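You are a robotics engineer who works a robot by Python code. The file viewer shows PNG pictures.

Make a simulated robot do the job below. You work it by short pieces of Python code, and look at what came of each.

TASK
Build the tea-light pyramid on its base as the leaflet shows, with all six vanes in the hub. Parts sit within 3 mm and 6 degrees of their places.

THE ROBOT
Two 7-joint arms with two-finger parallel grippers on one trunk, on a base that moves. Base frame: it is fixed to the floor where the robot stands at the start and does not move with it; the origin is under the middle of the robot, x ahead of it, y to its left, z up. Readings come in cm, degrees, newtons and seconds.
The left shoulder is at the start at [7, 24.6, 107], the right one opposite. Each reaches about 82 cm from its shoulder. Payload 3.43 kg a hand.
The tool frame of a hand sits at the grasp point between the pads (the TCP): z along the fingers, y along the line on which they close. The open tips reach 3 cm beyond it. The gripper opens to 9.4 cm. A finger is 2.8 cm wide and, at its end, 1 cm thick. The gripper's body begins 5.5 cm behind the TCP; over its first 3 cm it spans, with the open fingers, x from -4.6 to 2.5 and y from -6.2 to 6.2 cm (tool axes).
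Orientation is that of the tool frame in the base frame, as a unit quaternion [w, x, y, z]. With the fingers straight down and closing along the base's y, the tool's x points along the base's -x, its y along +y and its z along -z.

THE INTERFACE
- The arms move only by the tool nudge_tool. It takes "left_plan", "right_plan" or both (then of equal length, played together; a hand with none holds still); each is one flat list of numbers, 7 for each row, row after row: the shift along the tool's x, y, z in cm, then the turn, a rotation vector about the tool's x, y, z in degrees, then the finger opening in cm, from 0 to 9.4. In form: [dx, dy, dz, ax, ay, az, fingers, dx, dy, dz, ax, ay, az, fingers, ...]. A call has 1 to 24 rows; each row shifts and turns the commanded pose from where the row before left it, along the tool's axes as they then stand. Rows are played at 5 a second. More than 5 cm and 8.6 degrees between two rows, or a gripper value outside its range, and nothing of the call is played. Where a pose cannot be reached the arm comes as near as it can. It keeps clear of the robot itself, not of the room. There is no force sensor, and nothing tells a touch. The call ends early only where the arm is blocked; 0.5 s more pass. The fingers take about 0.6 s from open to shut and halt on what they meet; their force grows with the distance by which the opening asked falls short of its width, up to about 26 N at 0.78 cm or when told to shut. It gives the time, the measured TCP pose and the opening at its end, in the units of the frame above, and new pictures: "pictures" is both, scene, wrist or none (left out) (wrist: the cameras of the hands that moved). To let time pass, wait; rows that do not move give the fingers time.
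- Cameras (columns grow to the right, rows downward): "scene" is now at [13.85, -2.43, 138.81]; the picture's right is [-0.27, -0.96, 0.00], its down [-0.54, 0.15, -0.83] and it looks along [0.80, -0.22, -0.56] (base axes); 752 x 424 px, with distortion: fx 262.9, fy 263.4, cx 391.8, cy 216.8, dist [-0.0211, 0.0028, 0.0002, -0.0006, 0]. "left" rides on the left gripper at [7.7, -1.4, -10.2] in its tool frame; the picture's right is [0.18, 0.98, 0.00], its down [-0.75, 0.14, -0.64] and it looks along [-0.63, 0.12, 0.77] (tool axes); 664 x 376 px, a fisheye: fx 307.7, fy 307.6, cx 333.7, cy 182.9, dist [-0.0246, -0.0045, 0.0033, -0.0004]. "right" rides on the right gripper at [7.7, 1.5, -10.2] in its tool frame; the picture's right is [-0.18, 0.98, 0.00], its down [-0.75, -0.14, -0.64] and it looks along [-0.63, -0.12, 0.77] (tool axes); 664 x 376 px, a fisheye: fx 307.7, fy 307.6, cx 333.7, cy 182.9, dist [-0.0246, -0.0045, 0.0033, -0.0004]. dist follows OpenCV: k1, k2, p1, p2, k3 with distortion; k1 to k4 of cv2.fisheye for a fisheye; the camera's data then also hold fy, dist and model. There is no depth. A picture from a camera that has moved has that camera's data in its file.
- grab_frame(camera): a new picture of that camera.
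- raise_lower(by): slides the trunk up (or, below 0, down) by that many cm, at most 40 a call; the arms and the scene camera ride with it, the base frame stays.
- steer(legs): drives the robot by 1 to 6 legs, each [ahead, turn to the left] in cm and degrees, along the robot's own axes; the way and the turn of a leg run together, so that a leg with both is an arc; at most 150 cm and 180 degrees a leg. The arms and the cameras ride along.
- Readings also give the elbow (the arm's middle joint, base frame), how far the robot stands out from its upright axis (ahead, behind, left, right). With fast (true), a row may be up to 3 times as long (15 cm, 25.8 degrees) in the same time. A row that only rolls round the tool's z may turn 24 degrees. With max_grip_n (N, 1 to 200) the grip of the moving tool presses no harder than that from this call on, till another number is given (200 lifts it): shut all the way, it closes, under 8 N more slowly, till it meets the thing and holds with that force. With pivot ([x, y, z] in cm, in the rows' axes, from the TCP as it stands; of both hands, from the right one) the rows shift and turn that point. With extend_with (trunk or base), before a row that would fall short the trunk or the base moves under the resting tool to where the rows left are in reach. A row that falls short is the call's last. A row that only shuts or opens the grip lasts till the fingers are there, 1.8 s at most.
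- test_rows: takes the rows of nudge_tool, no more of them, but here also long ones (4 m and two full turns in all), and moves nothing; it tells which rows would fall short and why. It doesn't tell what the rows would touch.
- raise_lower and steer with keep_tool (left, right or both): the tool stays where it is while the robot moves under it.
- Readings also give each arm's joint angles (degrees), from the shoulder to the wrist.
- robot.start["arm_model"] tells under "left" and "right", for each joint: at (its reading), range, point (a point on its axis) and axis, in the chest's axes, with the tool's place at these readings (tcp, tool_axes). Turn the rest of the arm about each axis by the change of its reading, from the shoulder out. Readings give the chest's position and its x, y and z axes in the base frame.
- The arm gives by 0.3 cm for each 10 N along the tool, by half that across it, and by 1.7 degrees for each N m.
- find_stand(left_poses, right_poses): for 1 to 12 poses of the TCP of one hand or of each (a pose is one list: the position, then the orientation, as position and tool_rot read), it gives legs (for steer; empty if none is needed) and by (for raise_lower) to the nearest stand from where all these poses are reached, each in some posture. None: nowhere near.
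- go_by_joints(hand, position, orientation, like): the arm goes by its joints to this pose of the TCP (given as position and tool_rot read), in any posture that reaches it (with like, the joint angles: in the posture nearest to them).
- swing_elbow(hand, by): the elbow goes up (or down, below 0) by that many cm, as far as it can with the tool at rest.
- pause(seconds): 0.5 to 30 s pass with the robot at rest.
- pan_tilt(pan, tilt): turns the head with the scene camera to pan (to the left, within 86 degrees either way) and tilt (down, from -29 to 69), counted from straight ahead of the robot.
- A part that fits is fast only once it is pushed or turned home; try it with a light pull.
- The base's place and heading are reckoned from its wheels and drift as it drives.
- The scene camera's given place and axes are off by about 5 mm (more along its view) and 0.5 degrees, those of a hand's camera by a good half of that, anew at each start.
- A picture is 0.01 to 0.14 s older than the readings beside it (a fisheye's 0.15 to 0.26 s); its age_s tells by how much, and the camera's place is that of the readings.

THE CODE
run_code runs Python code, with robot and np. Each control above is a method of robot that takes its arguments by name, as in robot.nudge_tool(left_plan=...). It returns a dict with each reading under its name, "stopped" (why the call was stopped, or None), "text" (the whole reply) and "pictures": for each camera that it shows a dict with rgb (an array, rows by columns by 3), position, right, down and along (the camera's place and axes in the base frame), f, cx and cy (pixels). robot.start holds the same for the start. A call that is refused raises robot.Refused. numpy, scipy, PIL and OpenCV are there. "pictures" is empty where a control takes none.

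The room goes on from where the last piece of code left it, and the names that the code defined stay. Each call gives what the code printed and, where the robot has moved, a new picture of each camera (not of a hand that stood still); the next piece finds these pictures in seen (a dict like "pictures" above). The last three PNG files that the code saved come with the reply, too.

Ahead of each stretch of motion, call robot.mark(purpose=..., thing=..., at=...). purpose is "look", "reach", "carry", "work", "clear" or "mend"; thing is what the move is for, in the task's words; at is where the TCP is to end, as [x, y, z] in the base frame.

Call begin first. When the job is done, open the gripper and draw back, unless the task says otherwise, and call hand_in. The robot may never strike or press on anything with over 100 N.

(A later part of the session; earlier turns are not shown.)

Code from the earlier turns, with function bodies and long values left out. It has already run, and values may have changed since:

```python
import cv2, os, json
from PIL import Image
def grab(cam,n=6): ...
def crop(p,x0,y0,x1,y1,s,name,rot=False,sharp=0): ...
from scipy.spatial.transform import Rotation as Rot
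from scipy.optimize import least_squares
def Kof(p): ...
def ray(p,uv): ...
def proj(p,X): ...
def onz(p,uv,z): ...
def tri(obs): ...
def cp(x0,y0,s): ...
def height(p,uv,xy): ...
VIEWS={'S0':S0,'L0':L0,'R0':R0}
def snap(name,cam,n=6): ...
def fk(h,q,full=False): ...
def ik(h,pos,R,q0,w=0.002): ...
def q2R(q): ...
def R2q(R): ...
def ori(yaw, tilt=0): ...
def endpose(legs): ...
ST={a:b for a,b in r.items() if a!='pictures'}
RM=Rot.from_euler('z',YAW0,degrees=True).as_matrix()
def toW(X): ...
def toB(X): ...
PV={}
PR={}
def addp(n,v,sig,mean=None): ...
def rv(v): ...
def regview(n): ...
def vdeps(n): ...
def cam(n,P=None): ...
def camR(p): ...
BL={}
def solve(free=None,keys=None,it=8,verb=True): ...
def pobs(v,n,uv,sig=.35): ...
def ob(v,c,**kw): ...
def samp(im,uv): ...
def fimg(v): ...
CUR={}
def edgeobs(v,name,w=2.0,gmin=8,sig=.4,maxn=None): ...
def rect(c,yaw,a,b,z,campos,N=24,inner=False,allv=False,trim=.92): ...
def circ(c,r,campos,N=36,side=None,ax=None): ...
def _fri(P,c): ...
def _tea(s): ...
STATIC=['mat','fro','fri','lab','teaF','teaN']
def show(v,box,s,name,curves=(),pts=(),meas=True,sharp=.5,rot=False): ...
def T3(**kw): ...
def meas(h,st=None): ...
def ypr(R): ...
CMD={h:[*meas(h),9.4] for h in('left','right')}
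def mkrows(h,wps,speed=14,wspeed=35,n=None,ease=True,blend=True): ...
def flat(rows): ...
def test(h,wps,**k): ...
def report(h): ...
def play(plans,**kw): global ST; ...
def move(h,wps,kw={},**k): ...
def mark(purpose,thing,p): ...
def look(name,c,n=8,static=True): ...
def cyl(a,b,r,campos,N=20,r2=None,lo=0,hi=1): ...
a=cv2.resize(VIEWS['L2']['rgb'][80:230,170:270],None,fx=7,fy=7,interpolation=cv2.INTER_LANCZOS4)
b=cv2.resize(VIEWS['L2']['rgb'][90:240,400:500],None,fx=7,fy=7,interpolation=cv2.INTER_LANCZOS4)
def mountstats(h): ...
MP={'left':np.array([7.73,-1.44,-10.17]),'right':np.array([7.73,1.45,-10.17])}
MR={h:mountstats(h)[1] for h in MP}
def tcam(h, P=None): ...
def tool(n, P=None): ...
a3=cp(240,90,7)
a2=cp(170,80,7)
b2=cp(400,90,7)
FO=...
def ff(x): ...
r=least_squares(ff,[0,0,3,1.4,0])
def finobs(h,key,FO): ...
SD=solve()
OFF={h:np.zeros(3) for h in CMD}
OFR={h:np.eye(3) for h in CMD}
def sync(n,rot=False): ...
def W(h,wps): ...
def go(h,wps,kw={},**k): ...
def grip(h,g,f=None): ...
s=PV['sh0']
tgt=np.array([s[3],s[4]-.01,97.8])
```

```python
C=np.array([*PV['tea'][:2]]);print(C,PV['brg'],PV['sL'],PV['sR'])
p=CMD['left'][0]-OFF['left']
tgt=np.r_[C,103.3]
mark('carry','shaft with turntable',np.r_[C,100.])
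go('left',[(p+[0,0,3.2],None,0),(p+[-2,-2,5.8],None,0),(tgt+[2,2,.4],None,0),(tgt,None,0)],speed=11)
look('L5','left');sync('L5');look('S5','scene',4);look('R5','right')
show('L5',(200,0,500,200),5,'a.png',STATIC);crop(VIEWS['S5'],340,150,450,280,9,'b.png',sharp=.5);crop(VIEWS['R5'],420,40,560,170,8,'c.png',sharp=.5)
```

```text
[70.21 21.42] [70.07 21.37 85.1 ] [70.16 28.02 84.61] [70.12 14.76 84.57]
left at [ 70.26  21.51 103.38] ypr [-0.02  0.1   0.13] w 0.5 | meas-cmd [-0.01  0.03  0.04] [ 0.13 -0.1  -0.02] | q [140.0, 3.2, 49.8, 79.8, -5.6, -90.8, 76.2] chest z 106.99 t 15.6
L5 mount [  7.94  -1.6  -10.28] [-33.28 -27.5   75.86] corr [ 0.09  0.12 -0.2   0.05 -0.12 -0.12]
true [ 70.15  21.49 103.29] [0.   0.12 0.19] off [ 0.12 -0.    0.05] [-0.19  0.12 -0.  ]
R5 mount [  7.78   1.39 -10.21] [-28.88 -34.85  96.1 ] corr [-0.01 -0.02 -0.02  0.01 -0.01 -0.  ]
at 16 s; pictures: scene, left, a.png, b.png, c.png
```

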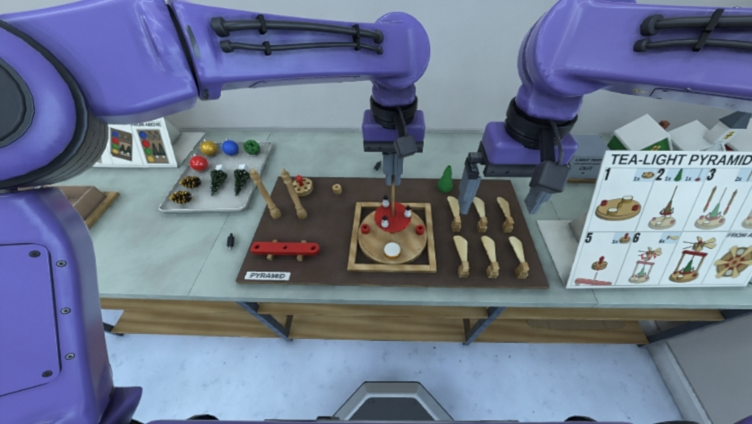

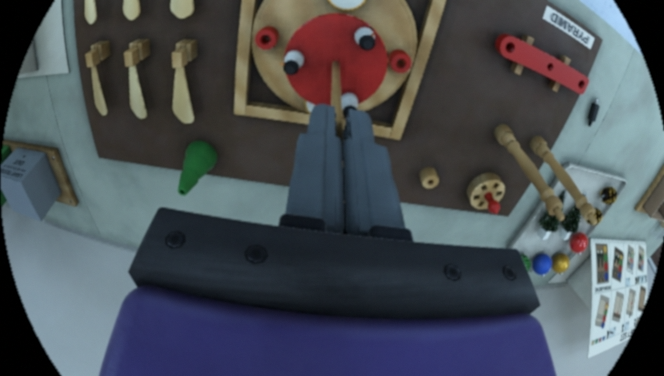

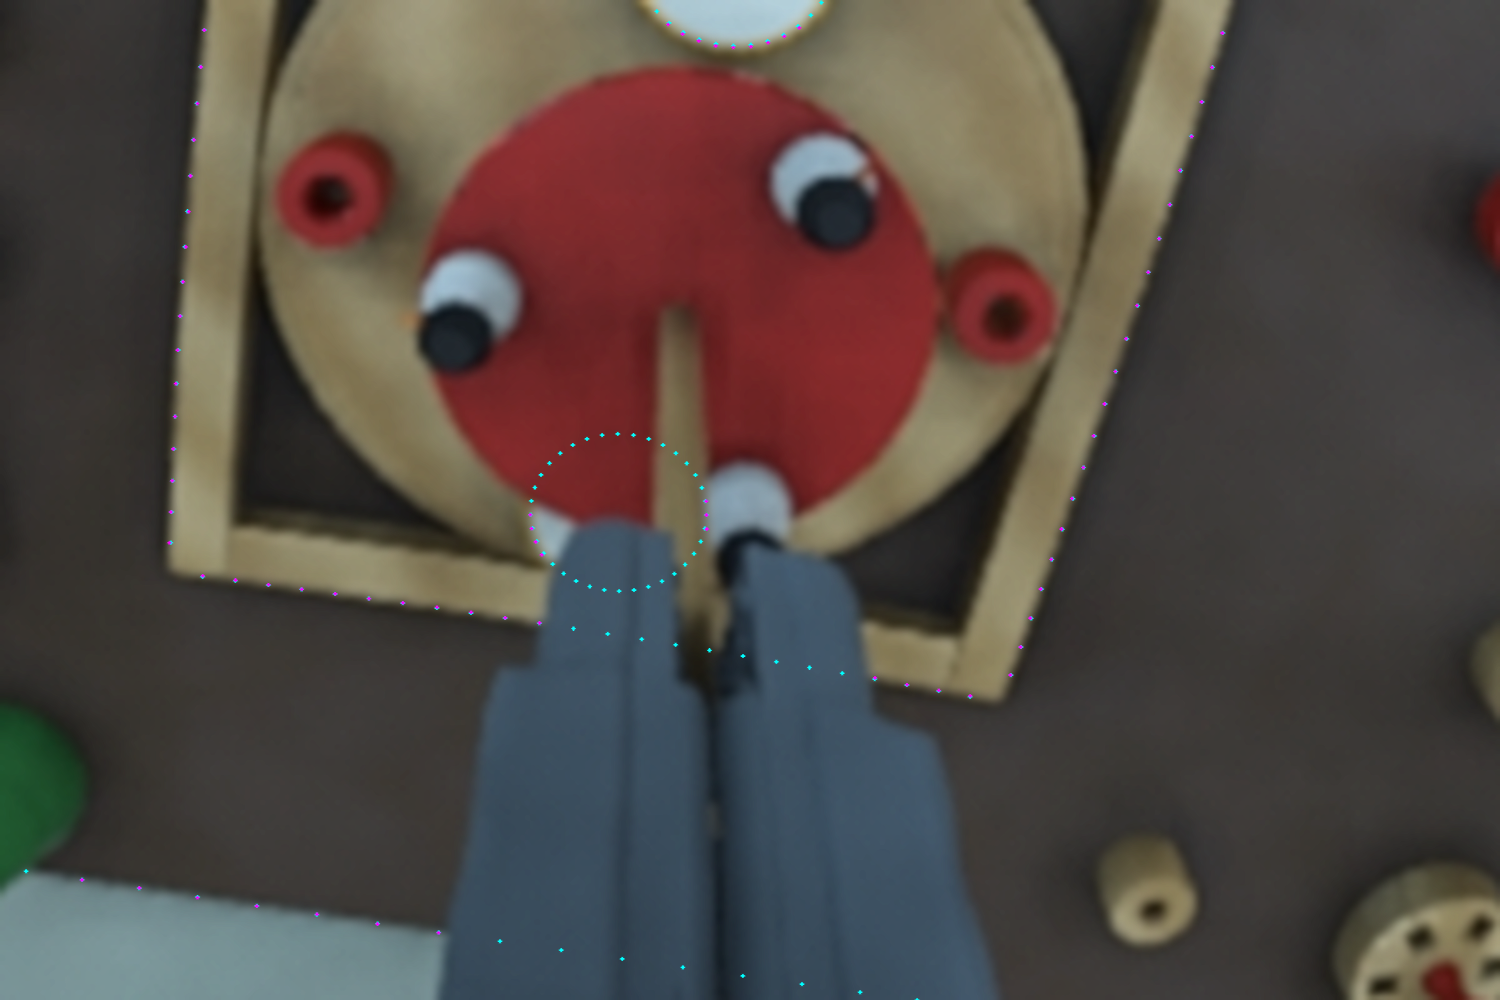

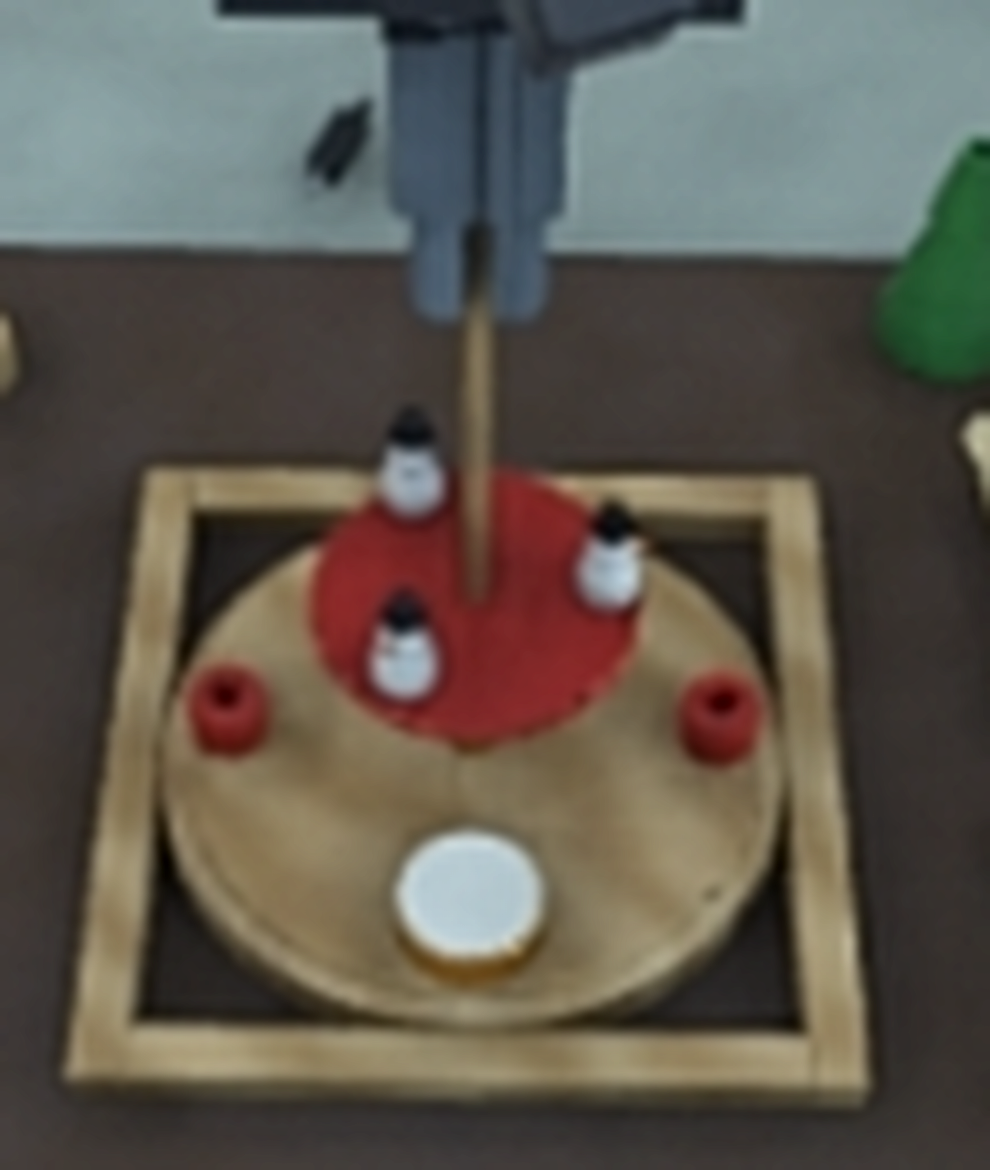

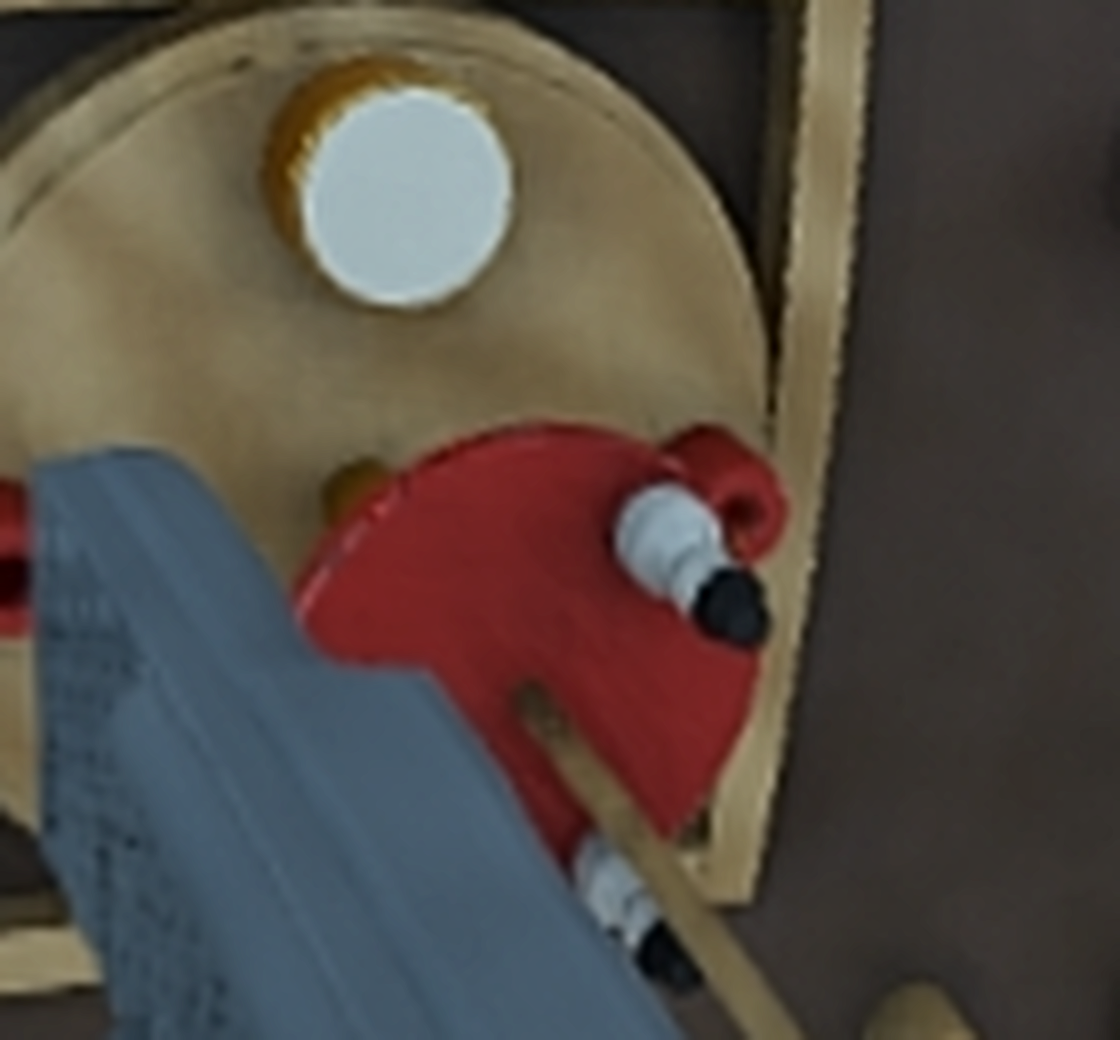

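```python
def regview(n):
    v=VIEWS[n];h=v['cam']
    if h=='scene':
        v['R0']=RM.T@camR(v);v['p0']=toW(v['position']);addp('v_'+n,np.zeros(6),[.08]*3+[.12]*3)
    else:
        p,R=meas(h,v['st']);v['Rc']=RM.T@camR(v);v['pc']=toW(v['position'])
        v['R0']=Rot.from_matrix(np.array([R@MR[h],v['Rc']])).mean([.6,.4]).as_matrix();v['p0']=p+R@MP[h];addp('v_'+n,np.zeros(6),[.06]*3+[.08]*3)
for n in VIEWS:
    if VIEWS[n]['cam']!='scene': regview(n)
def look(name,c,n=8,static=True):
    snap(name,c,n);regview(name)
    if static:
        for w in(3,1.5):
            for s_ in STATIC: edgeobs(name,s_,w)
            solve(free=['v_'+name],verb=False)
    print(name,'corr',PV['v_'+name])
SD=solve()
def pview():
    for n,v in VIEWS.items():
        if v['cam']!='scene':
            p,R=tool(n);pm,Rm=meas(v['cam'],v['st']);print(n,PV['v_'+n],'cam-tcp',v['pc']-v['p0'],'true-read',p-pm,Rot.from_matrix(R@Rm.T).as_rotvec(degrees=True))
pview()
for n in['m_left','m_right','m_scene','tea','mat','fin','sh0']:print(n,PV[n],SD[n])
addp('sock',[70.18,21.42,-.35,6.64,84.6,.42,1.15],[.5,.5,1,.2,.5,.1,.2])
def sockc(P,s):
    t=P['sock'];a=np.radians(t[2]);return np.array([t[0]-s*t[3]*np.sin(a),t[1]+s*t[3]*np.cos(a),t[4]])
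for nm,s_ in(('L',1),('R',-1)):
    CUR['hole'+nm]=(['sock'],lambda P,c,s_=s_:circ(sockc(P,s_),P['sock'][5],c,N=14))
    CUR['sock'+nm]=(['sock'],lambda P,c,s_=s_:circ(sockc(P,s_),P['sock'][6],c,N=24,side='far'))
SK=['holeL','holeR','sockL','sockR']
addp('sh1',[70.15,21.45,89.2,70.15,21.49,106.9],[1,1,1,1,1,.1])
CUR['sh1']=(['sh1','sh0'],lambda P,c:cyl(P['sh1'][:3],P['sh1'][3:6],P['sh0'][6],c,N=16,lo=.08,hi=.55))
CUR['pl1']=(['sh1','sh0'],lambda P,c:circ(P['sh1'][:3],P['sh0'][7],c,N=60,side='far'))
def _pln(P,c): return circ(P['sh1'][:3]-[0,0,P['plt'][0]],P['sh0'][7],c,N=60,side='near')
addp('plt',[.35],.2);CUR['pl1n']=(['sh1','sh0','plt'],_pln)
VIEWS['L5']['mask']=[[(305,101),(372,108),(410,230),(280,220)]]
VIEWS['R5']['mask']=[[(424,97),(442,95),(462,122),(475,122),(520,205),(445,220),(424,140)]]
for w in(2.5,1.3):
    for v in('L5','S5','R5'):
        for c_ in('sh1','pl1','pl1n'): edgeobs(v,c_,w if c_!='sh1' else 1.3,gmin=5)
    for v in('L5','R2','L0','S2'):
        for c_ in (SK if v!='S2' else SK[2:]): edgeobs(v,c_,min(w,1.6),gmin=5)
    SD=solve()
for n in['sock','sh1','plt','tea','frm','brg']:print(n,PV[n],SD[n])
sync('L5')
show('L5',(240,0,430,130),7,'a.png',SK+['sh1','pl1','pl1n']);show('R5',(400,60,540,170),8,'b.png',SK+['sh1','pl1','pl1n']);show('S5',(355,175,435,245),10,'c.png',SK+['sh1','pl1','pl1n']);
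```

```text
iters 8 cost 365.1
L0 [-0.03  0.04 -0.02 -0.02  0.03 -0.04] cam-tcp [-0.14  0.02  0.01] true-read [ 0.24  0.38 -0.03] [-0.02  0.04  0.59]
R0 [ 0.05 -0.03 -0.02 -0.01  0.03 -0.01] cam-tcp [ 0.11 -0.03 -0.1 ] true-read [ 0.73  0.27 -0.03] [-0.02  0.01  0.6 ]
L2 [ 0.05  0.04  0.02 -0.02 -0.03 -0.04] cam-tcp [-0.1   0.08 -0.05] true-read [0.05 0.03 0.02] [-0.02 -0.03 -0.08]
R2 [-0.02  0.06  0.02 -0.   -0.02  0.03] cam-tcp [-0.05 -0.06  0.04] true-read [-0.02  0.06  0.02] [ 0.01 -0.01  0.01]
L3 [-0.04 -0.07  0.05 -0.01  0.04  0.09] cam-tcp [-0.18 -0.06 -0.03] true-read [-0.05 -0.05  0.05] [-0.01  0.04  0.1 ]
L4 [-0.02 -0.01 -0.02  0.01  0.01 -0.03] cam-tcp [-0.17 -0.   -0.08] true-read [-0.02 -0.02 -0.02] [-0.04  0.    0.  ]
L5 [ 0.03 -0.01 -0.04  0.04 -0.05 -0.01] cam-tcp [-0.21 -0.16  0.11] true-read [ 0.03  0.   -0.04] [ 0.04 -0.01  0.05]
R5 [-0.02 -0.01  0.02  0.02 -0.01  0.02] cam-tcp [-0.05 -0.06  0.04] true-read [-0.03 -0.    0.01] [0.04 0.01 0.01]
m_left [-0.09  0.08  0.2   0.05 -0.17 -0.04] [0.02 0.04 0.09 0.06 0.07 0.08]
m_right [ 0.    0.04 -0.12 -0.    0.31 -0.13] [0.09 0.08 0.1  0.06 0.08 0.09]
m_scene [ 0.22  0.02  0.32  0.11 -0.06 -0.2 ] [0.09 0.08 0.12 0.07 0.08 0.09]
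tea [70.36 21.44 -0.42  5.91  1.81 84.42] [0.06 0.04 0.13 0.02 0.01 0.13]
mat [74.35 21.38 -0.28 17.01 35.03 80.96] [0.07 0.05 0.09 0.06 0.09 0.14]
fin [2.98 1.36 0.09] [0.05 0.02 0.02]
sh0 [ 85.41  37.36  83.75  85.4   37.41 101.44   0.31   4.21] [0.08 0.04 0.13 0.08 0.04 0.12 0.   0.02]
iters 7 cost 438.6
iters 5 cost 434.5
sock [70.32 21.42 -0.35  6.61 84.64  0.43  1.01] [0.06 0.05 0.12 0.02 0.13 0.01 0.01]
sh1 [ 70.34  21.54  89.12  69.88  21.36 106.9 ] [0.06 0.04 0.13 0.11 0.06 0.1 ]
plt [0.41] [0.08]
tea [70.35 21.44 -0.44  5.91  1.81 84.44] [0.06 0.04 0.13 0.02 0.01 0.12]
frm [70.34 21.42 -0.28 10.01  8.58 82.27] [0.06 0.04 0.1  0.03 0.02 0.12]
brg [70.2  21.39 85.2 ] [0.14 0.09 0.24]
true [ 70.3   21.5  103.35] [0.03 0.11 0.19] off [-0.02 -0.02 -0.01] [-0.19  0.11 -0.03]
at 16 s; pictures: a.png, b.png, c.png
```

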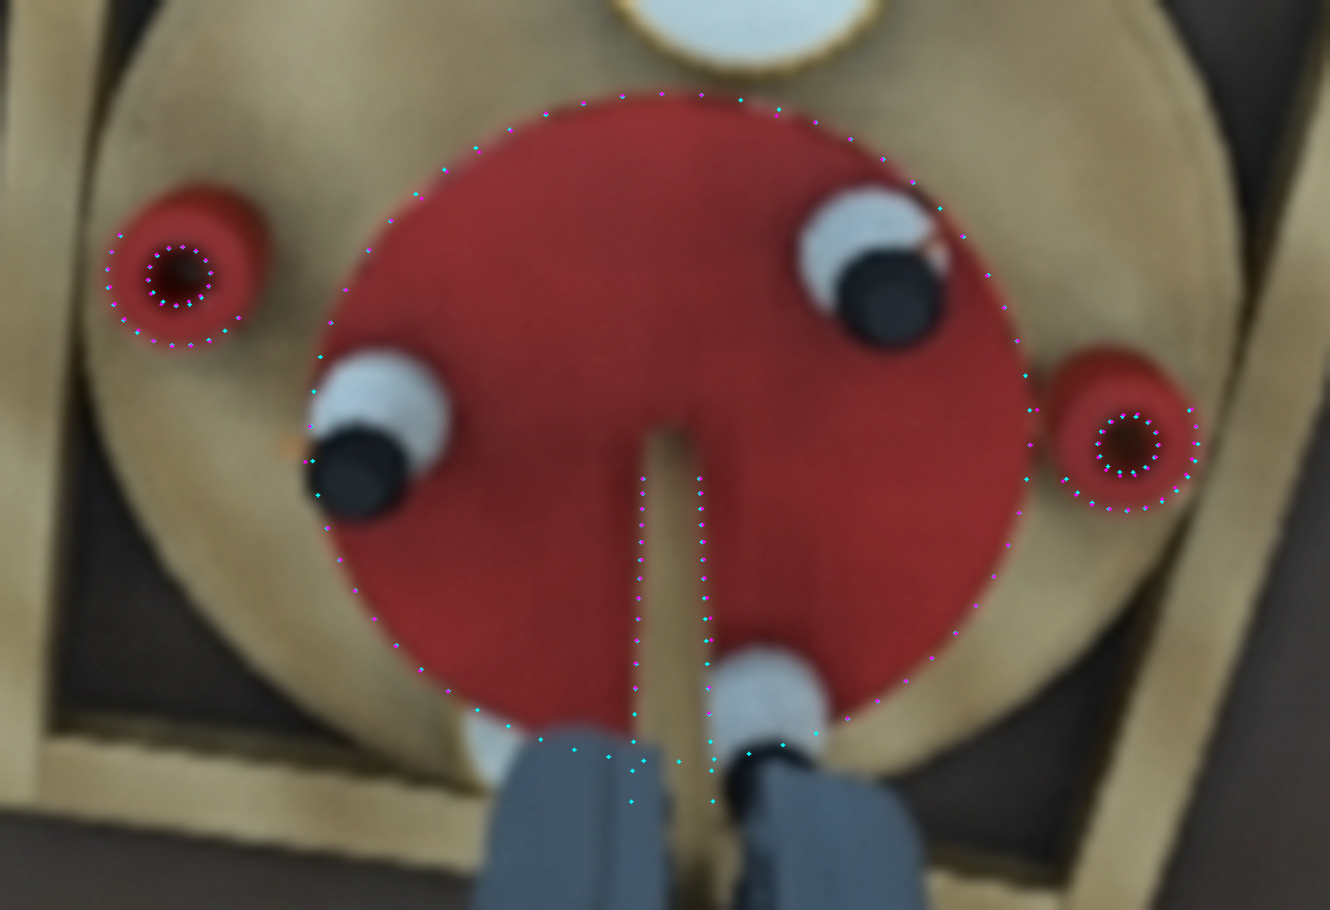

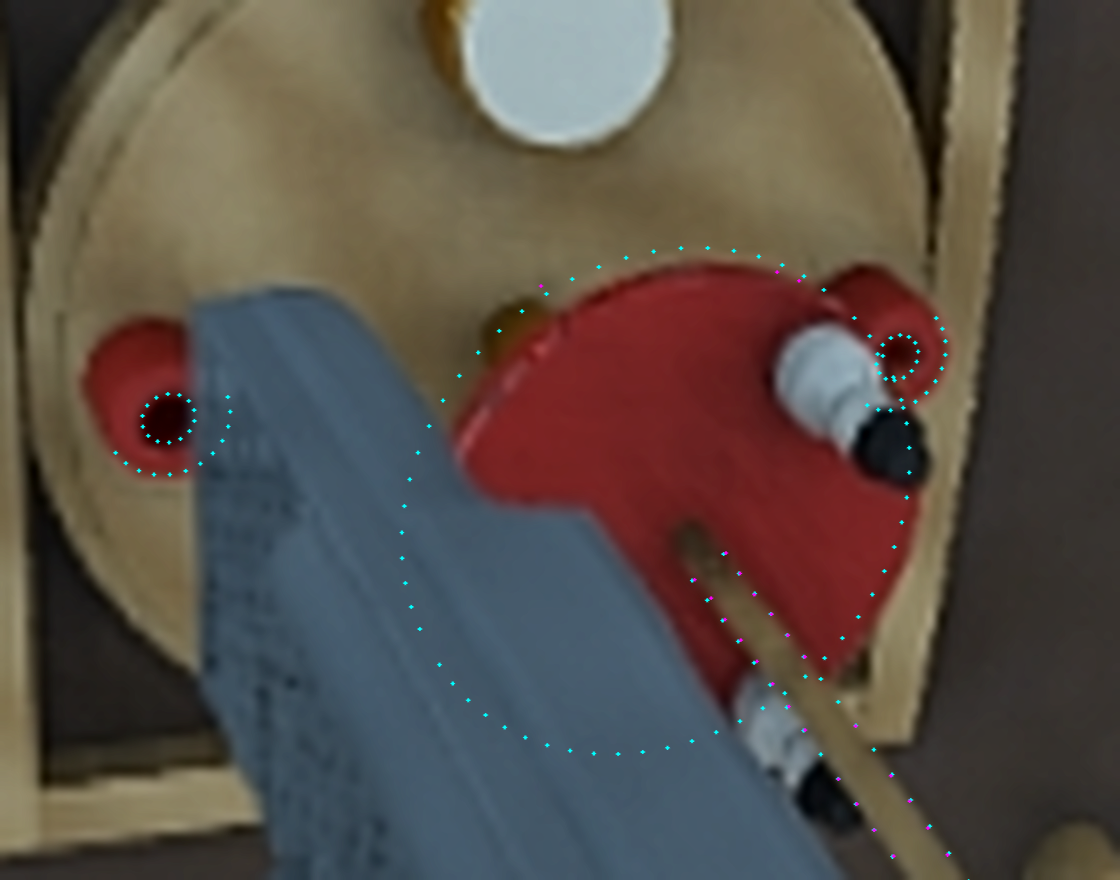

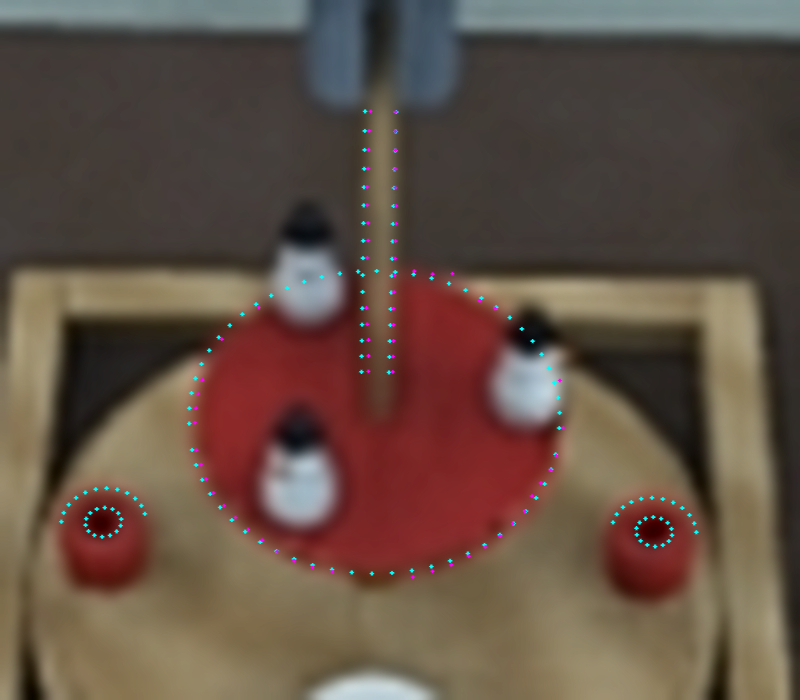

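```python
def axR(d):
    d=np.array(d,float)/np.linalg.norm(d);x=np.cross([0,1,0],d);x/=np.linalg.norm(x);return np.array([x,np.cross(d,x),d]).T
def addshaft(n,init,sig,lo=.08,hi=.55):
    addp(n,init,sig)
    CUR[n]=([n,'sh0'],lambda P,c:cyl(P[n][:3],P[n][3:6],P['sh0'][6],c,N=16,lo=lo,hi=hi))
    CUR[n+'f']=([n,'sh0'],lambda P,c:circ(P[n][:3],P['sh0'][7],c,N=60,side='far',ax=axR(P[n][3:6]-P[n][:3])))
    def nr(P,c):
        A=axR(P[n][3:6]-P[n][:3]);return circ(P[n][:3]-A[:,2]*P['plt'][0],P['sh0'][7],c,N=60,side='near',ax=A)
    CUR[n+'n']=([n,'sh0','plt'],nr);return [n,n+'f',n+'n']
def drop(*names):
    for k in list(BL):
        if k[-1] in names: del BL[k]
def resid(*names):
    for k in BL:
        if k[0]=='e' and (k[2] in names or k[1] in names):
            r=BL[k][1](PV)*VIEWS[k[1]]['em'][k[2]][1];print(k[1],k[2],len(r),'%.2f %.2f'%(np.median(r),np.median(np.abs(r))),end='; ')
    print()
drop('sh1','pl1','pl1n')
SH=addshaft('sh1',[70.3,21.5,89.3,70.3,21.49,106.95],[1,1,1,1,1,.1])
CUR['pl0n']=(['sh0','plt'],lambda P,c:circ(P['sh0'][:3]-[0,0,P['plt'][0]],P['sh0'][7],c,N=48,side='near'))
for w in(3,2,1.3):
    for v in('L5','S5','R5'):
        for c_ in SH: edgeobs(v,c_,w if c_!='sh1' else 1.3,gmin=5)
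    for v in('L2','L3','R2','S2'):
        for c_ in('pl0','pl0n'): edgeobs(v,c_,w,gmin=5)
    SD=solve()
for n in['sock','sh0','sh1','plt','tea','v_L5','v_R5','v_S5']:print(n,PV[n],SD[n])
resid(*SH,'pl0','pl0n')
show('L5',(240,0,430,130),7,'a.png',SK+SH);show('R5',(400,60,540,200),8,'b.png',SK+SH);show('S5',(355,175,435,245),10,'c.png',SK+SH);
```

```text
iters 8 cost 483.2
iters 6 cost 469.2
iters 7 cost 452.3
sock [70.32 21.42 -0.35  6.61 84.64  0.43  1.01] [0.06 0.05 0.12 0.02 0.13 0.01 0.01]
sh0 [ 85.39  37.36  83.8   85.38  37.4  101.47   0.31   4.21] [0.07 0.04 0.13 0.08 0.04 0.12 0.   0.01]
sh1 [ 70.34  21.53  89.03  69.9   21.38 106.95] [0.06 0.04 0.13 0.1  0.05 0.1 ]
plt [0.23] [0.05]
tea [70.36 21.44 -0.43  5.91  1.81 84.44] [0.06 0.04 0.13 0.02 0.01 0.12]
v_L5 [ 0.03 -0.02 -0.03  0.05 -0.05  0.  ] [0.04 0.04 0.04 0.04 0.05 0.04]
v_R5 [-0.02 -0.01  0.02  0.03 -0.01  0.02] [0.04 0.04 0.04 0.05 0.06 0.05]
v_S5 [ 0.03  0.06 -0.   -0.07  0.01  0.01] [0.05 0.05 0.05 0.06 0.06 0.06]
L2 pl0 18 -0.15 0.22; L3 pl0 25 0.02 0.11; R2 pl0 16 0.26 0.27; S2 pl0 18 0.01 0.22; S3 pl0 18 0.03 0.21; S1 pl0 7 0.27 0.27; S0 pl0 10 0.23 0.23; L5 sh1 24 0.13 0.15; L5 sh1f 26 -0.01 0.14; L5 sh1n 16 0.07 0.12; S5 sh1 30 -0.35 0.35; S5 sh1f 13 0.31 0.49; S5 sh1n 24 0.04 0.25; R5 sh1 27 0.06 0.19; R5 sh1n 3 1.02 1.02; L2 pl0n 20 -0.13 0.19; L3 pl0n 9 -0.02 0.07; R2 pl0n 21 -0.16 0.52; S2 pl0n 17 -0.05 0.17;
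at 16 s; pictures: a.png, b.png, c.png
```

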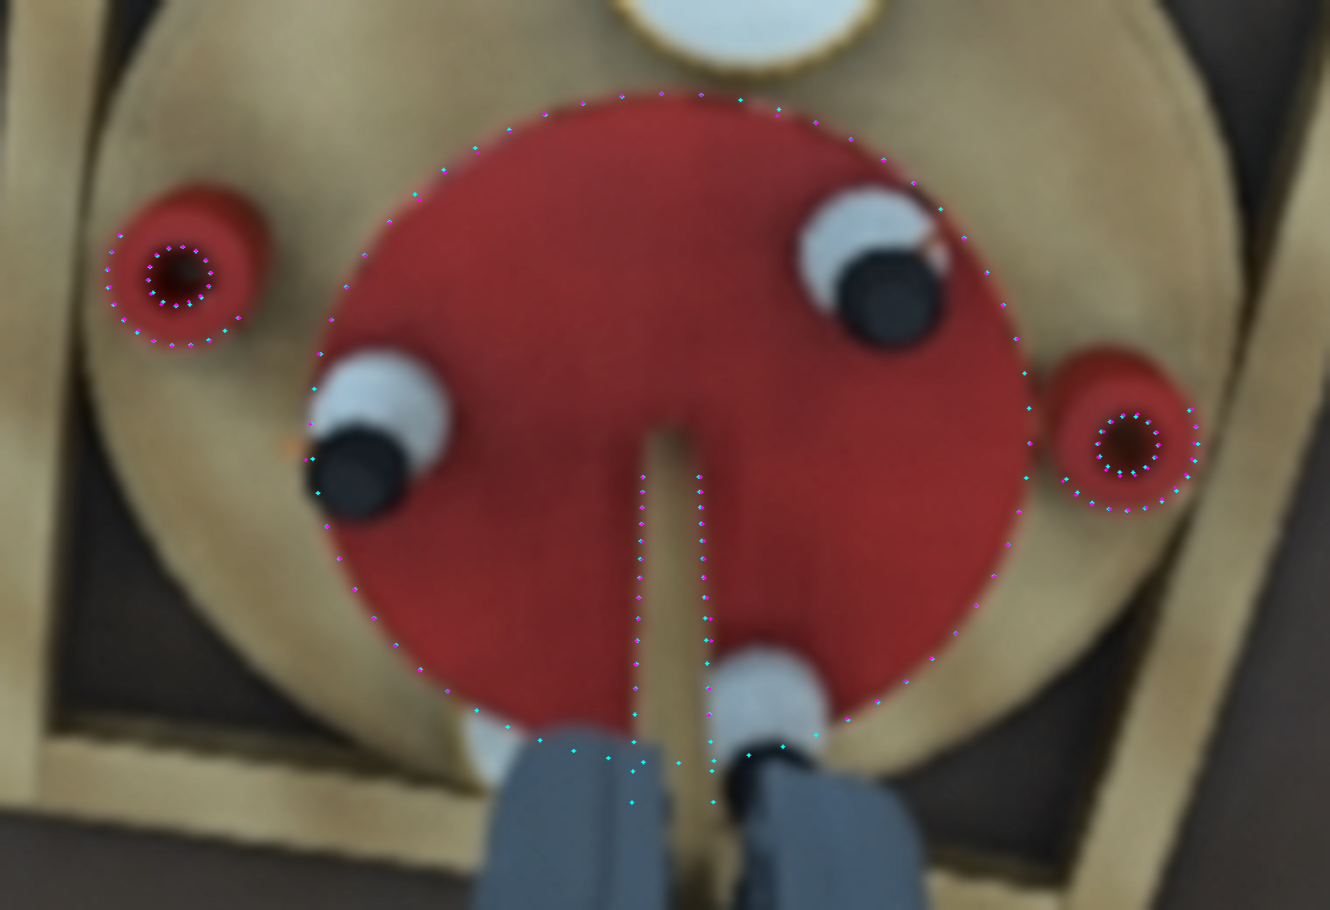

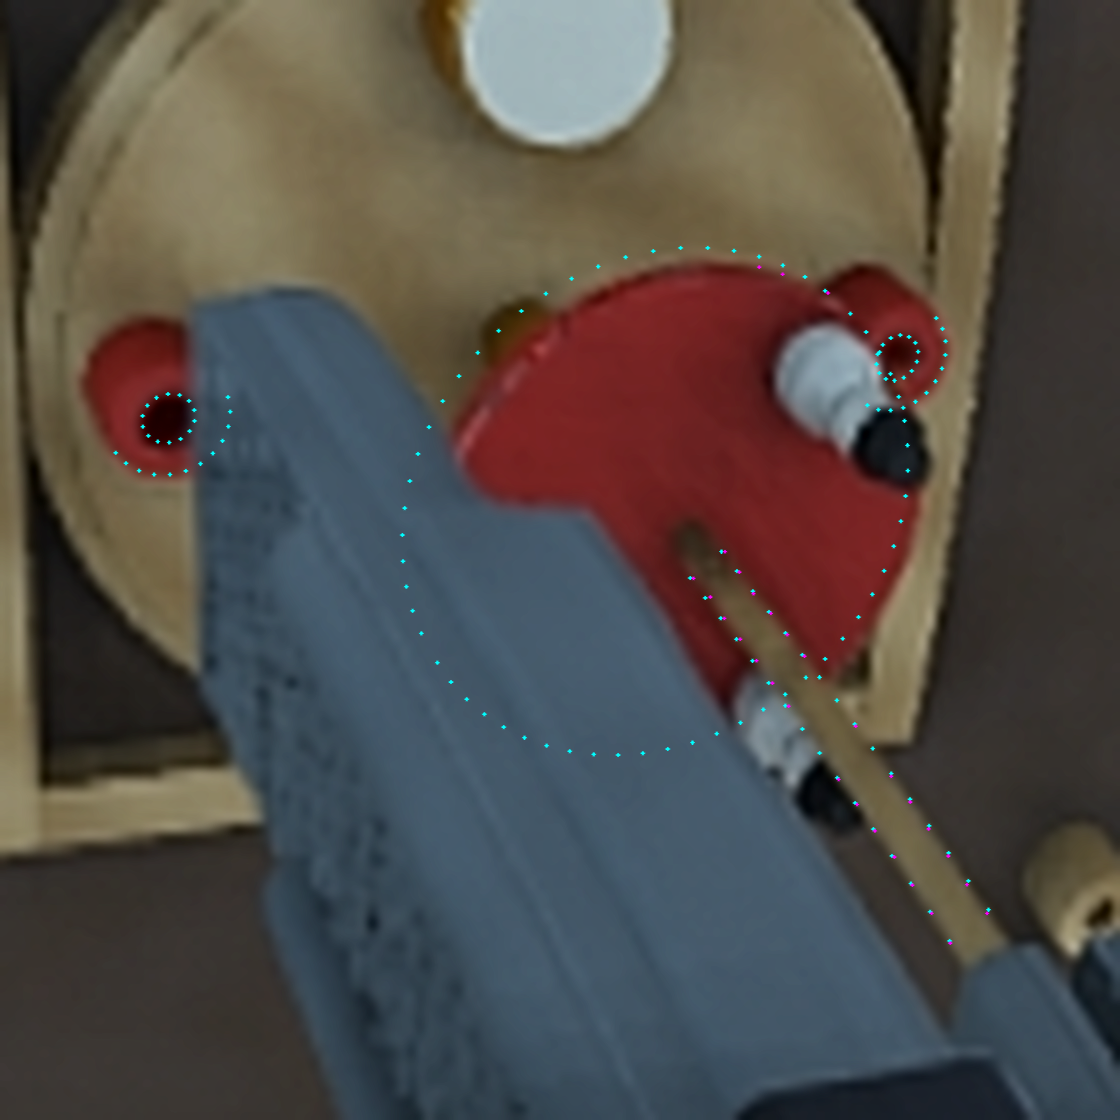

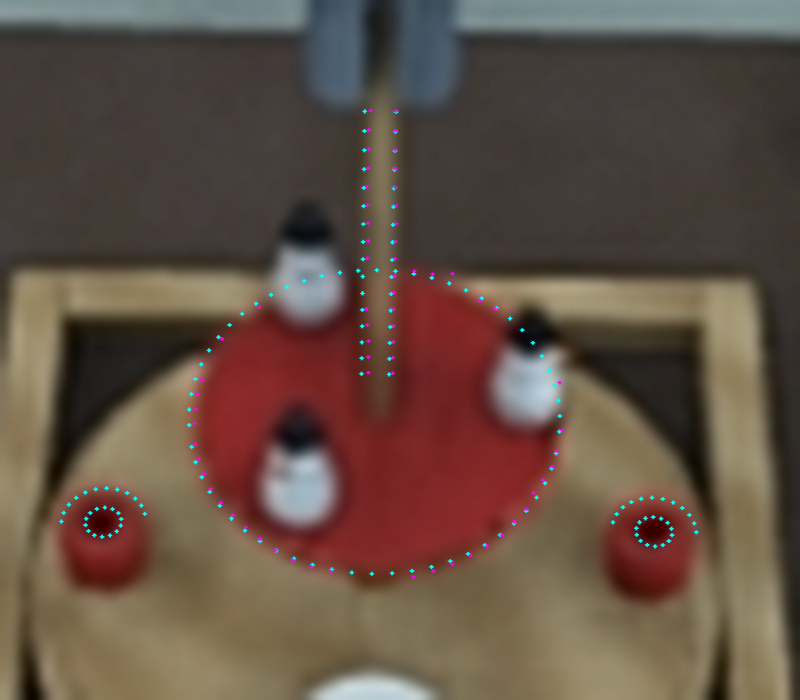

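```python
for n in('L5','R5','S5','L4','L3','R2'):print(n,VIEWS[n]['age_s'])
g={}
for c_,n in(('right','R5'),('left','L5'),('scene','S5')):
    g[c_]=grab(c_,6);print(c_,g[c_]['age_s'],g[c_]['position'],VIEWS[n]['position'],np.abs(g[c_]['rgb'].astype(float)-VIEWS[n]['rgb']).mean())
a=np.hstack([VIEWS['R5']['rgb'][90:160,440:530],g['right']['rgb'][90:160,440:530]]);crop(a,0,0,180,70,8,'a.png')
```

```text
L5 0.155
R5 0.218
S5 0.046
L4 0.156
L3 0.172
R2 0.212
right 0.218 [ 51.77  -8.78 118.07] [ 51.77  -8.78 118.07] 0.3570478723404255
left 0.155 [ 65.4    0.81 113.64] [ 65.4    0.81 113.64] 3.088660493035974
scene 0.046 [ 37.94  10.69 136.11] [ 37.94  10.69 136.11] 0.39501685233507294
at 16 s; pictures: a.png
```

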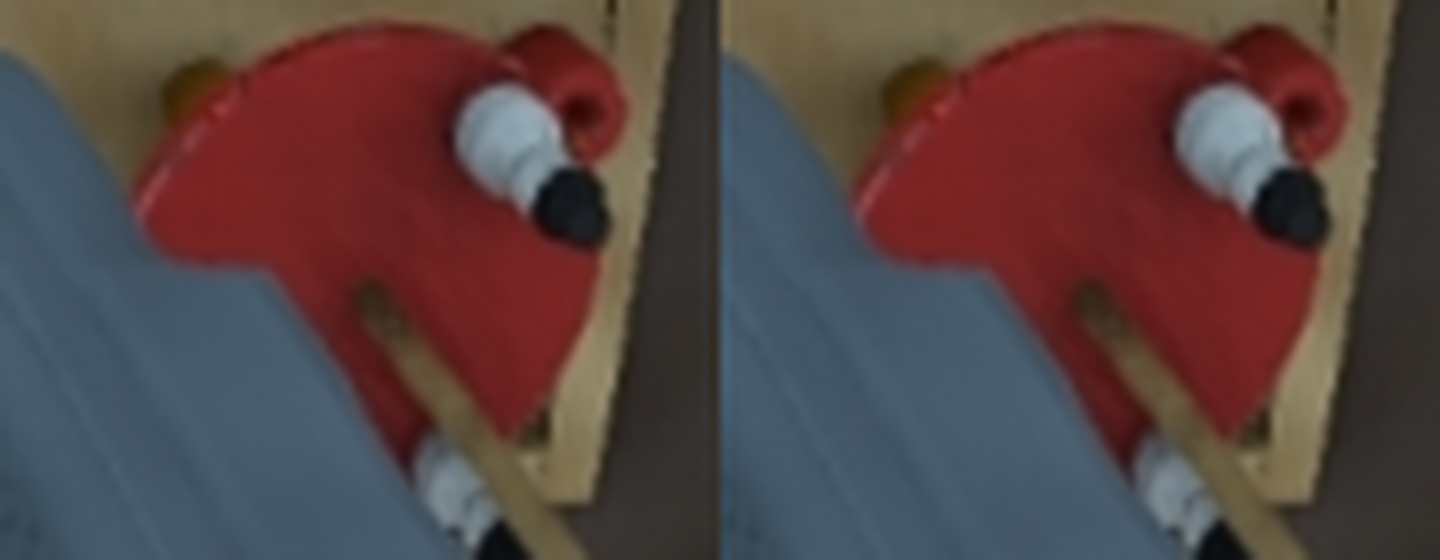

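```python
def settle(t=.5):
    global ST
    r=robot.pause(seconds=t);ST={a:b for a,b in r.items() if a!='pictures'}
drop(*SH)
settle();report('left')
look('L6','left');look('S6','scene',4);look('R6','right')
VIEWS['L6']['mask']=VIEWS['L5']['mask'];VIEWS['R6']['mask']=VIEWS['R5']['mask']
SH=addshaft('sh1',[70.3,21.5,89.2,70.3,21.49,106.95],[1,1,1,1,1,.1])
for w in(3,2,1.3):
    for v in('L6','S6','R6'):
        for c_ in SH: edgeobs(v,c_,w if c_!='sh1' else 1.3,gmin=5)
    for c_ in SK: edgeobs('L6',c_,1.5,gmin=5)
    SD=solve()
for n in['sock','sh0','sh1','plt','tea','v_L5','v_L6','v_R6','v_S6']:print(n,PV[n],SD[n])
resid(*SH);sync('L6')
show('L6',(240,0,430,130),7,'a.png',SK+SH);show('R6',(400,60,540,200),8,'b.png',SK+SH);show('S6',(355,175,435,245),10,'c.png',SK+SH);
```

```text
left at [ 70.28  21.54 103.39] ypr [-0.02 -0.02  0.11] w 0.5 | meas-cmd [0.01 0.05 0.05] [ 0.11  0.02 -0.02] | q [140.0, 3.3, 49.8, 79.8, -5.5, -90.8, 76.1] chest z 106.99 t 16.1
L6 corr [-0.08 -0.1  -0.04  0.01 -0.05 -0.04]
S6 corr [ 0.01 -0.04 -0.   -0.    0.01  0.01]
R6 corr [-0.02  0.    0.02  0.01 -0.01  0.02]
iters 8 cost 523.9
iters 3 cost 520.7
iters 3 cost 513.6
sock [70.33 21.46 -0.33  6.6  84.69  0.44  1.01] [0.06 0.04 0.11 0.02 0.12 0.01 0.01]
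sh0 [ 85.36  37.37  83.9   85.37  37.41 101.5    0.31   4.19] [0.07 0.04 0.12 0.07 0.04 0.11 0.   0.01]
sh1 [ 70.23  21.47  89.23  70.07  21.38 106.95] [0.06 0.04 0.11 0.09 0.05 0.1 ]
plt [0.3] [0.04]
tea [70.37 21.47 -0.51  5.9   1.81 84.49] [0.06 0.04 0.12 0.02 0.01 0.11]
v_L5 [ 0.05  0.03 -0.01  0.04 -0.04  0.  ] [0.04 0.04 0.03 0.04 0.05 0.04]
v_L6 [-0.04 -0.08 -0.02  0.01 -0.02 -0.03] [0.04 0.04 0.03 0.04 0.05 0.04]
v_R6 [-0.02 -0.    0.01  0.02 -0.02  0.02] [0.04 0.04 0.04 0.05 0.05 0.05]
v_S6 [ 0.02  0.02  0.   -0.04  0.01  0.  ] [0.05 0.05 0.05 0.06 0.06 0.06]
L6 sh1 23 0.15 0.19; L6 sh1f 25 0.16 0.17; L6 sh1n 16 0.07 0.18; S6 sh1 32 -0.11 0.16; S6 sh1f 13 0.07 0.23; S6 sh1n 24 0.11 0.22; R6 sh1 29 -0.00 0.09; R6 sh1f 10 -0.30 0.30; R6 sh1n 12 0.04 0.12; 
true [ 70.25  21.46 103.37] [-0.01  0.    0.12] off [ 0.03  0.02 -0.03] [-0.12  0.    0.01]
at 16 s; pictures: scene, a.png, b.png, c.png
```

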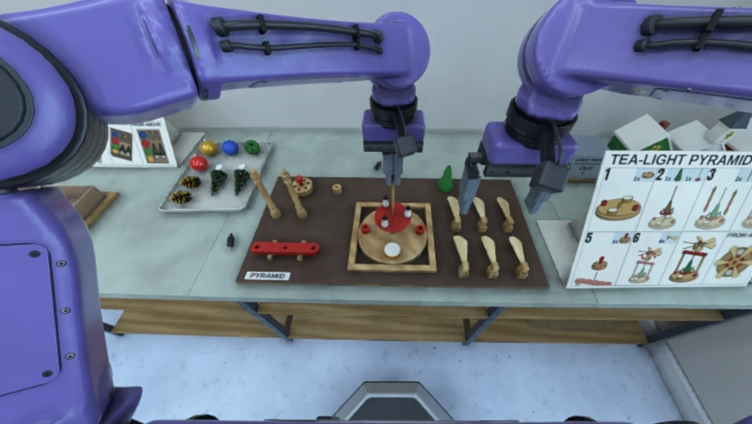

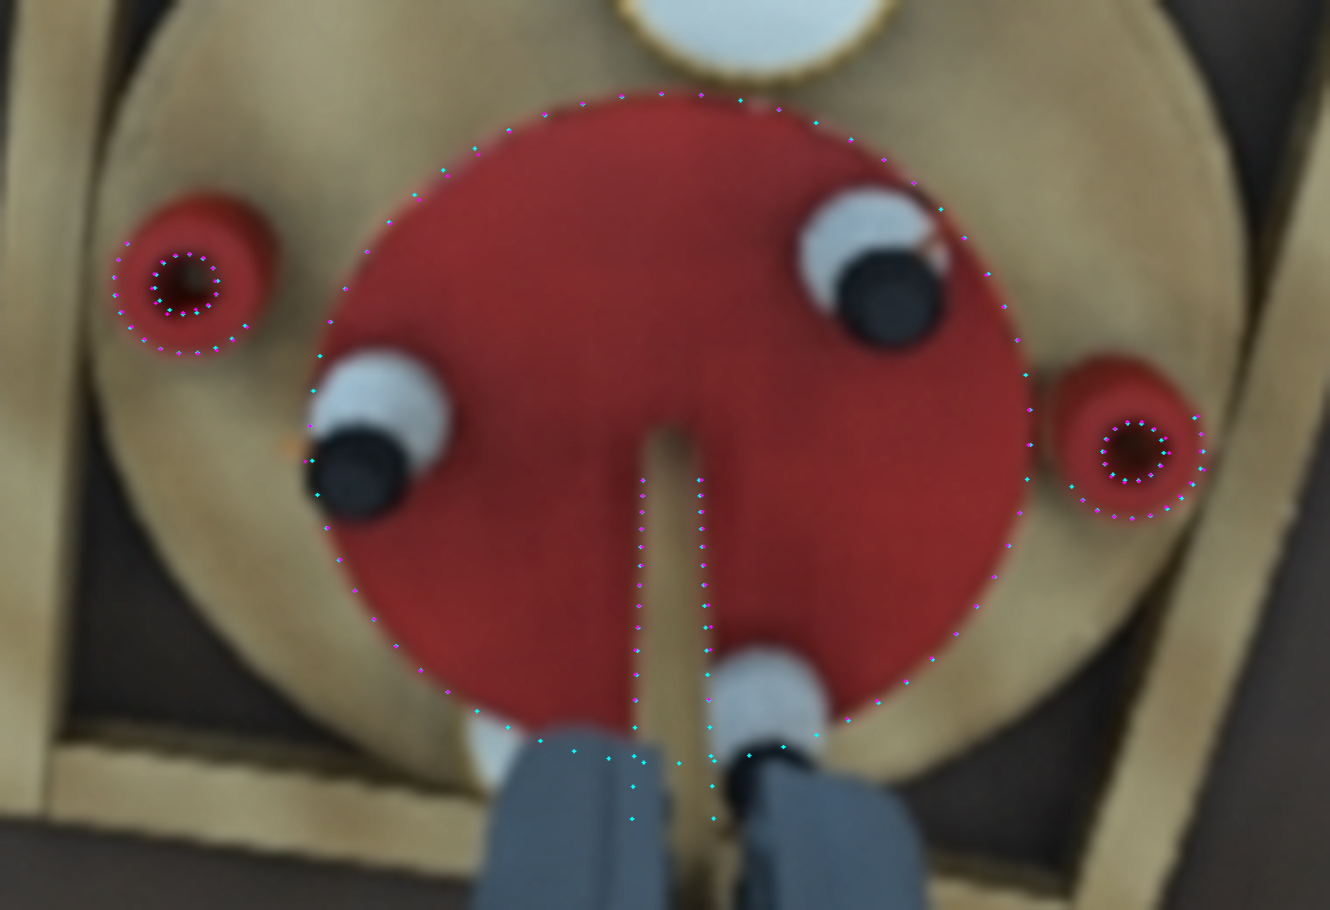

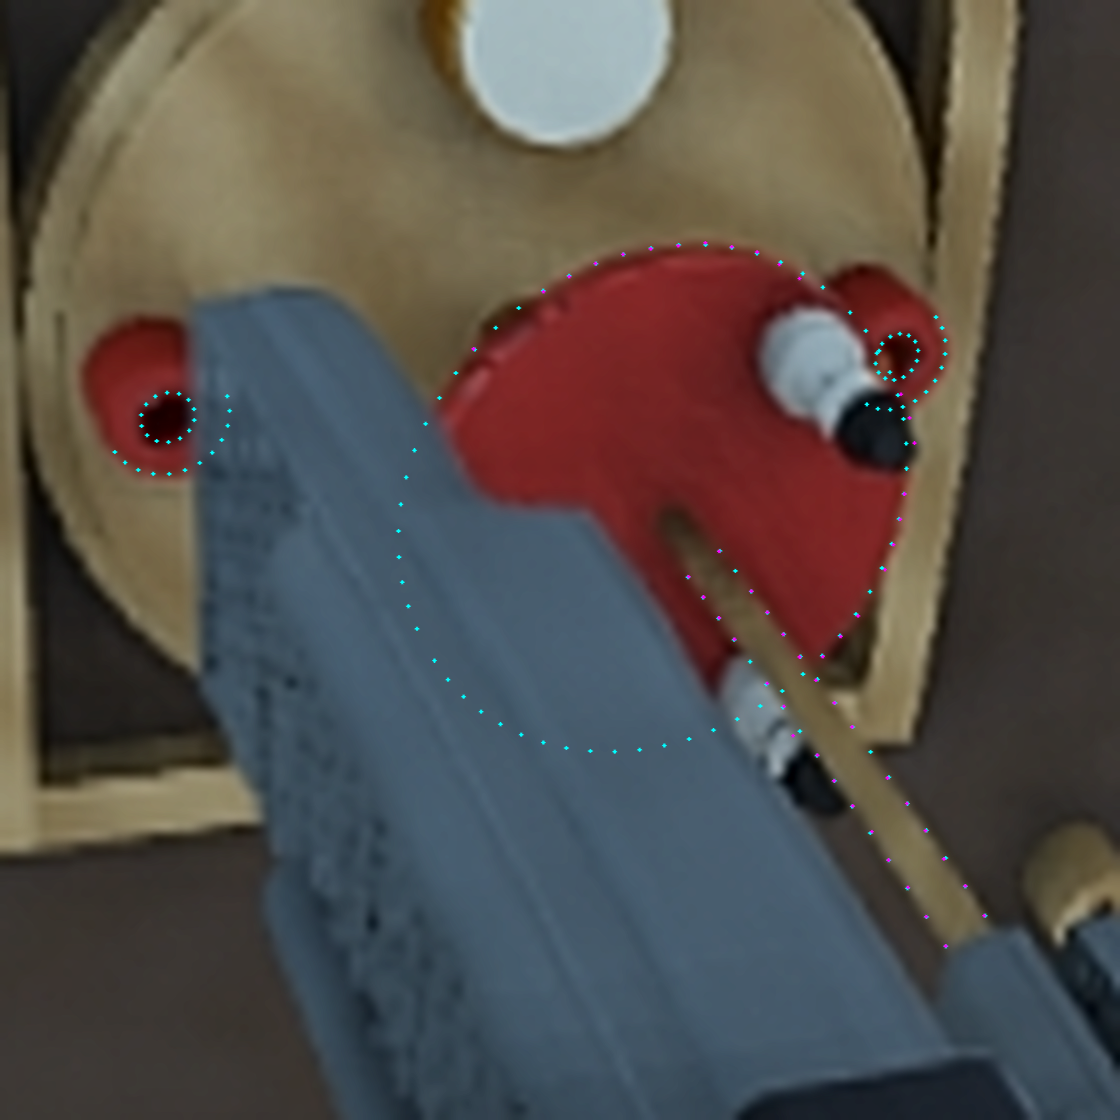

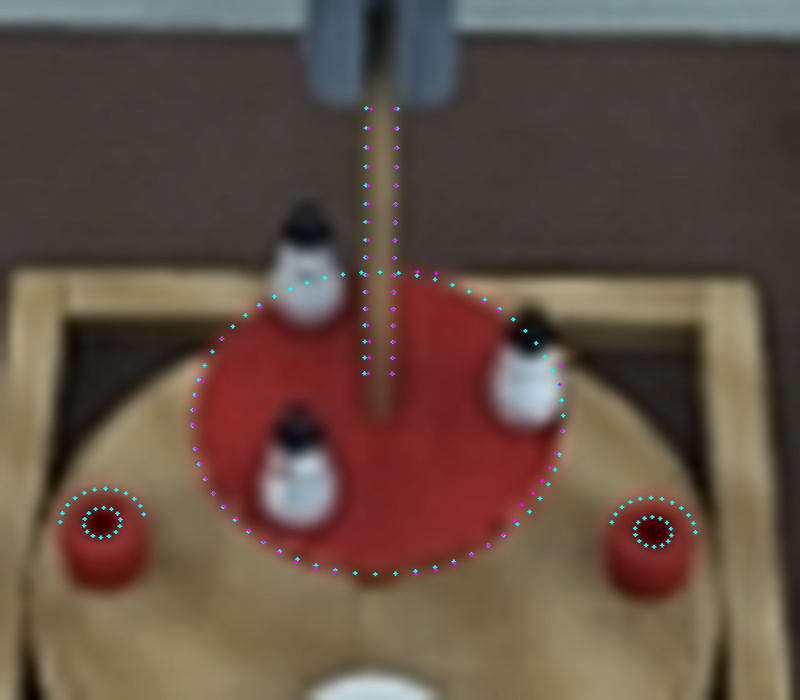

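```python
for n in('L2','R2','L3','L4','L5'): PR['v_'+n]=(np.zeros(6),np.array([.12]*3+[.12]*3))
SD=solve()
def ctr(): return (PV['sock'][:2]*2+PV['tea'][:2])/3
print('holder top',height(cam('L5'),cp(200,0,5)(1152,908),PV['sh0'][:2]))
s=PV['sh1'];tip=s[:3]+(s[:3]-s[3:])/17.7*2.9;d=ctr()-tip[:2];print(tip,ctr(),d)
sync('L6');p=tool('L6')[0];inh=np.r_[tool('L6')[1].T@(s[:3]-p)];print('in hand',inh)
def inhand_shaft(v):
    n='sh_'+v;p,R=tool(v);c0=p+R@inh;S_=addshaft(n,np.r_[c0,c0+[0,0,17.7]],[.5,.5,1,.1,.1,.1]);VIEWS[v]['mask']=VIEWS['L5']['mask']
    for w in(3,1.3):
        for c_ in S_: edgeobs(v,c_,w if c_!=n else 1.3,gmin=5)
        solve(free=[n],verb=False)
    print('platform',PV[n][:3],'in hand',R.T@(PV[n][:3]-p));return S_
mark('carry','shaft with turntable',np.r_[p[:2]+d,p[2]-3.2])
go('left',[(np.r_[p[:2]+d,p[2]-.5],None,0),(np.r_[p[:2]+d,p[2]-3.0],None,0)],speed=2.5)
settle();look('L7','left');sync('L7');S_=inhand_shaft('L7')
show('L7',(220,0,450,140),6,'a.png',SK+S_);
```

```text
iters 3 cost 511.5
holder top (np.float64(82.96238024772558), array([ 0.29, -0.11]))
[70.26 21.5  86.38] [70.35 21.48] [ 0.09 -0.02]
true [ 70.26  21.48 103.39] [-0.    0.    0.13] off [ 0.02  0.   -0.04] [-0.13  0.    0.  ]
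in hand [ 0.03 -0.03 14.11]
left at [ 70.37  21.57 100.45] ypr [-0.02 -0.15  0.21] w 0.5 | meas-cmd [0.   0.1  0.11] [ 0.21  0.15 -0.02] | q [138.1, 2.7, 48.3, 81.6, -8.3, -86.1, 74.8] chest z 106.99 t 18.4
L7 corr [ 0.06 -0.12  0.02  0.01 -0.03 -0.03]
true [ 70.42  21.44 100.44] [-0.02 -0.03  0.2 ] off [-0.06  0.03 -0.09] [-0.2  -0.03  0.02]
platform [70.35 21.46 86.4 ] in hand [ 0.06 -0.03 14.03]
at 19 s; pictures: scene, left, a.png
```

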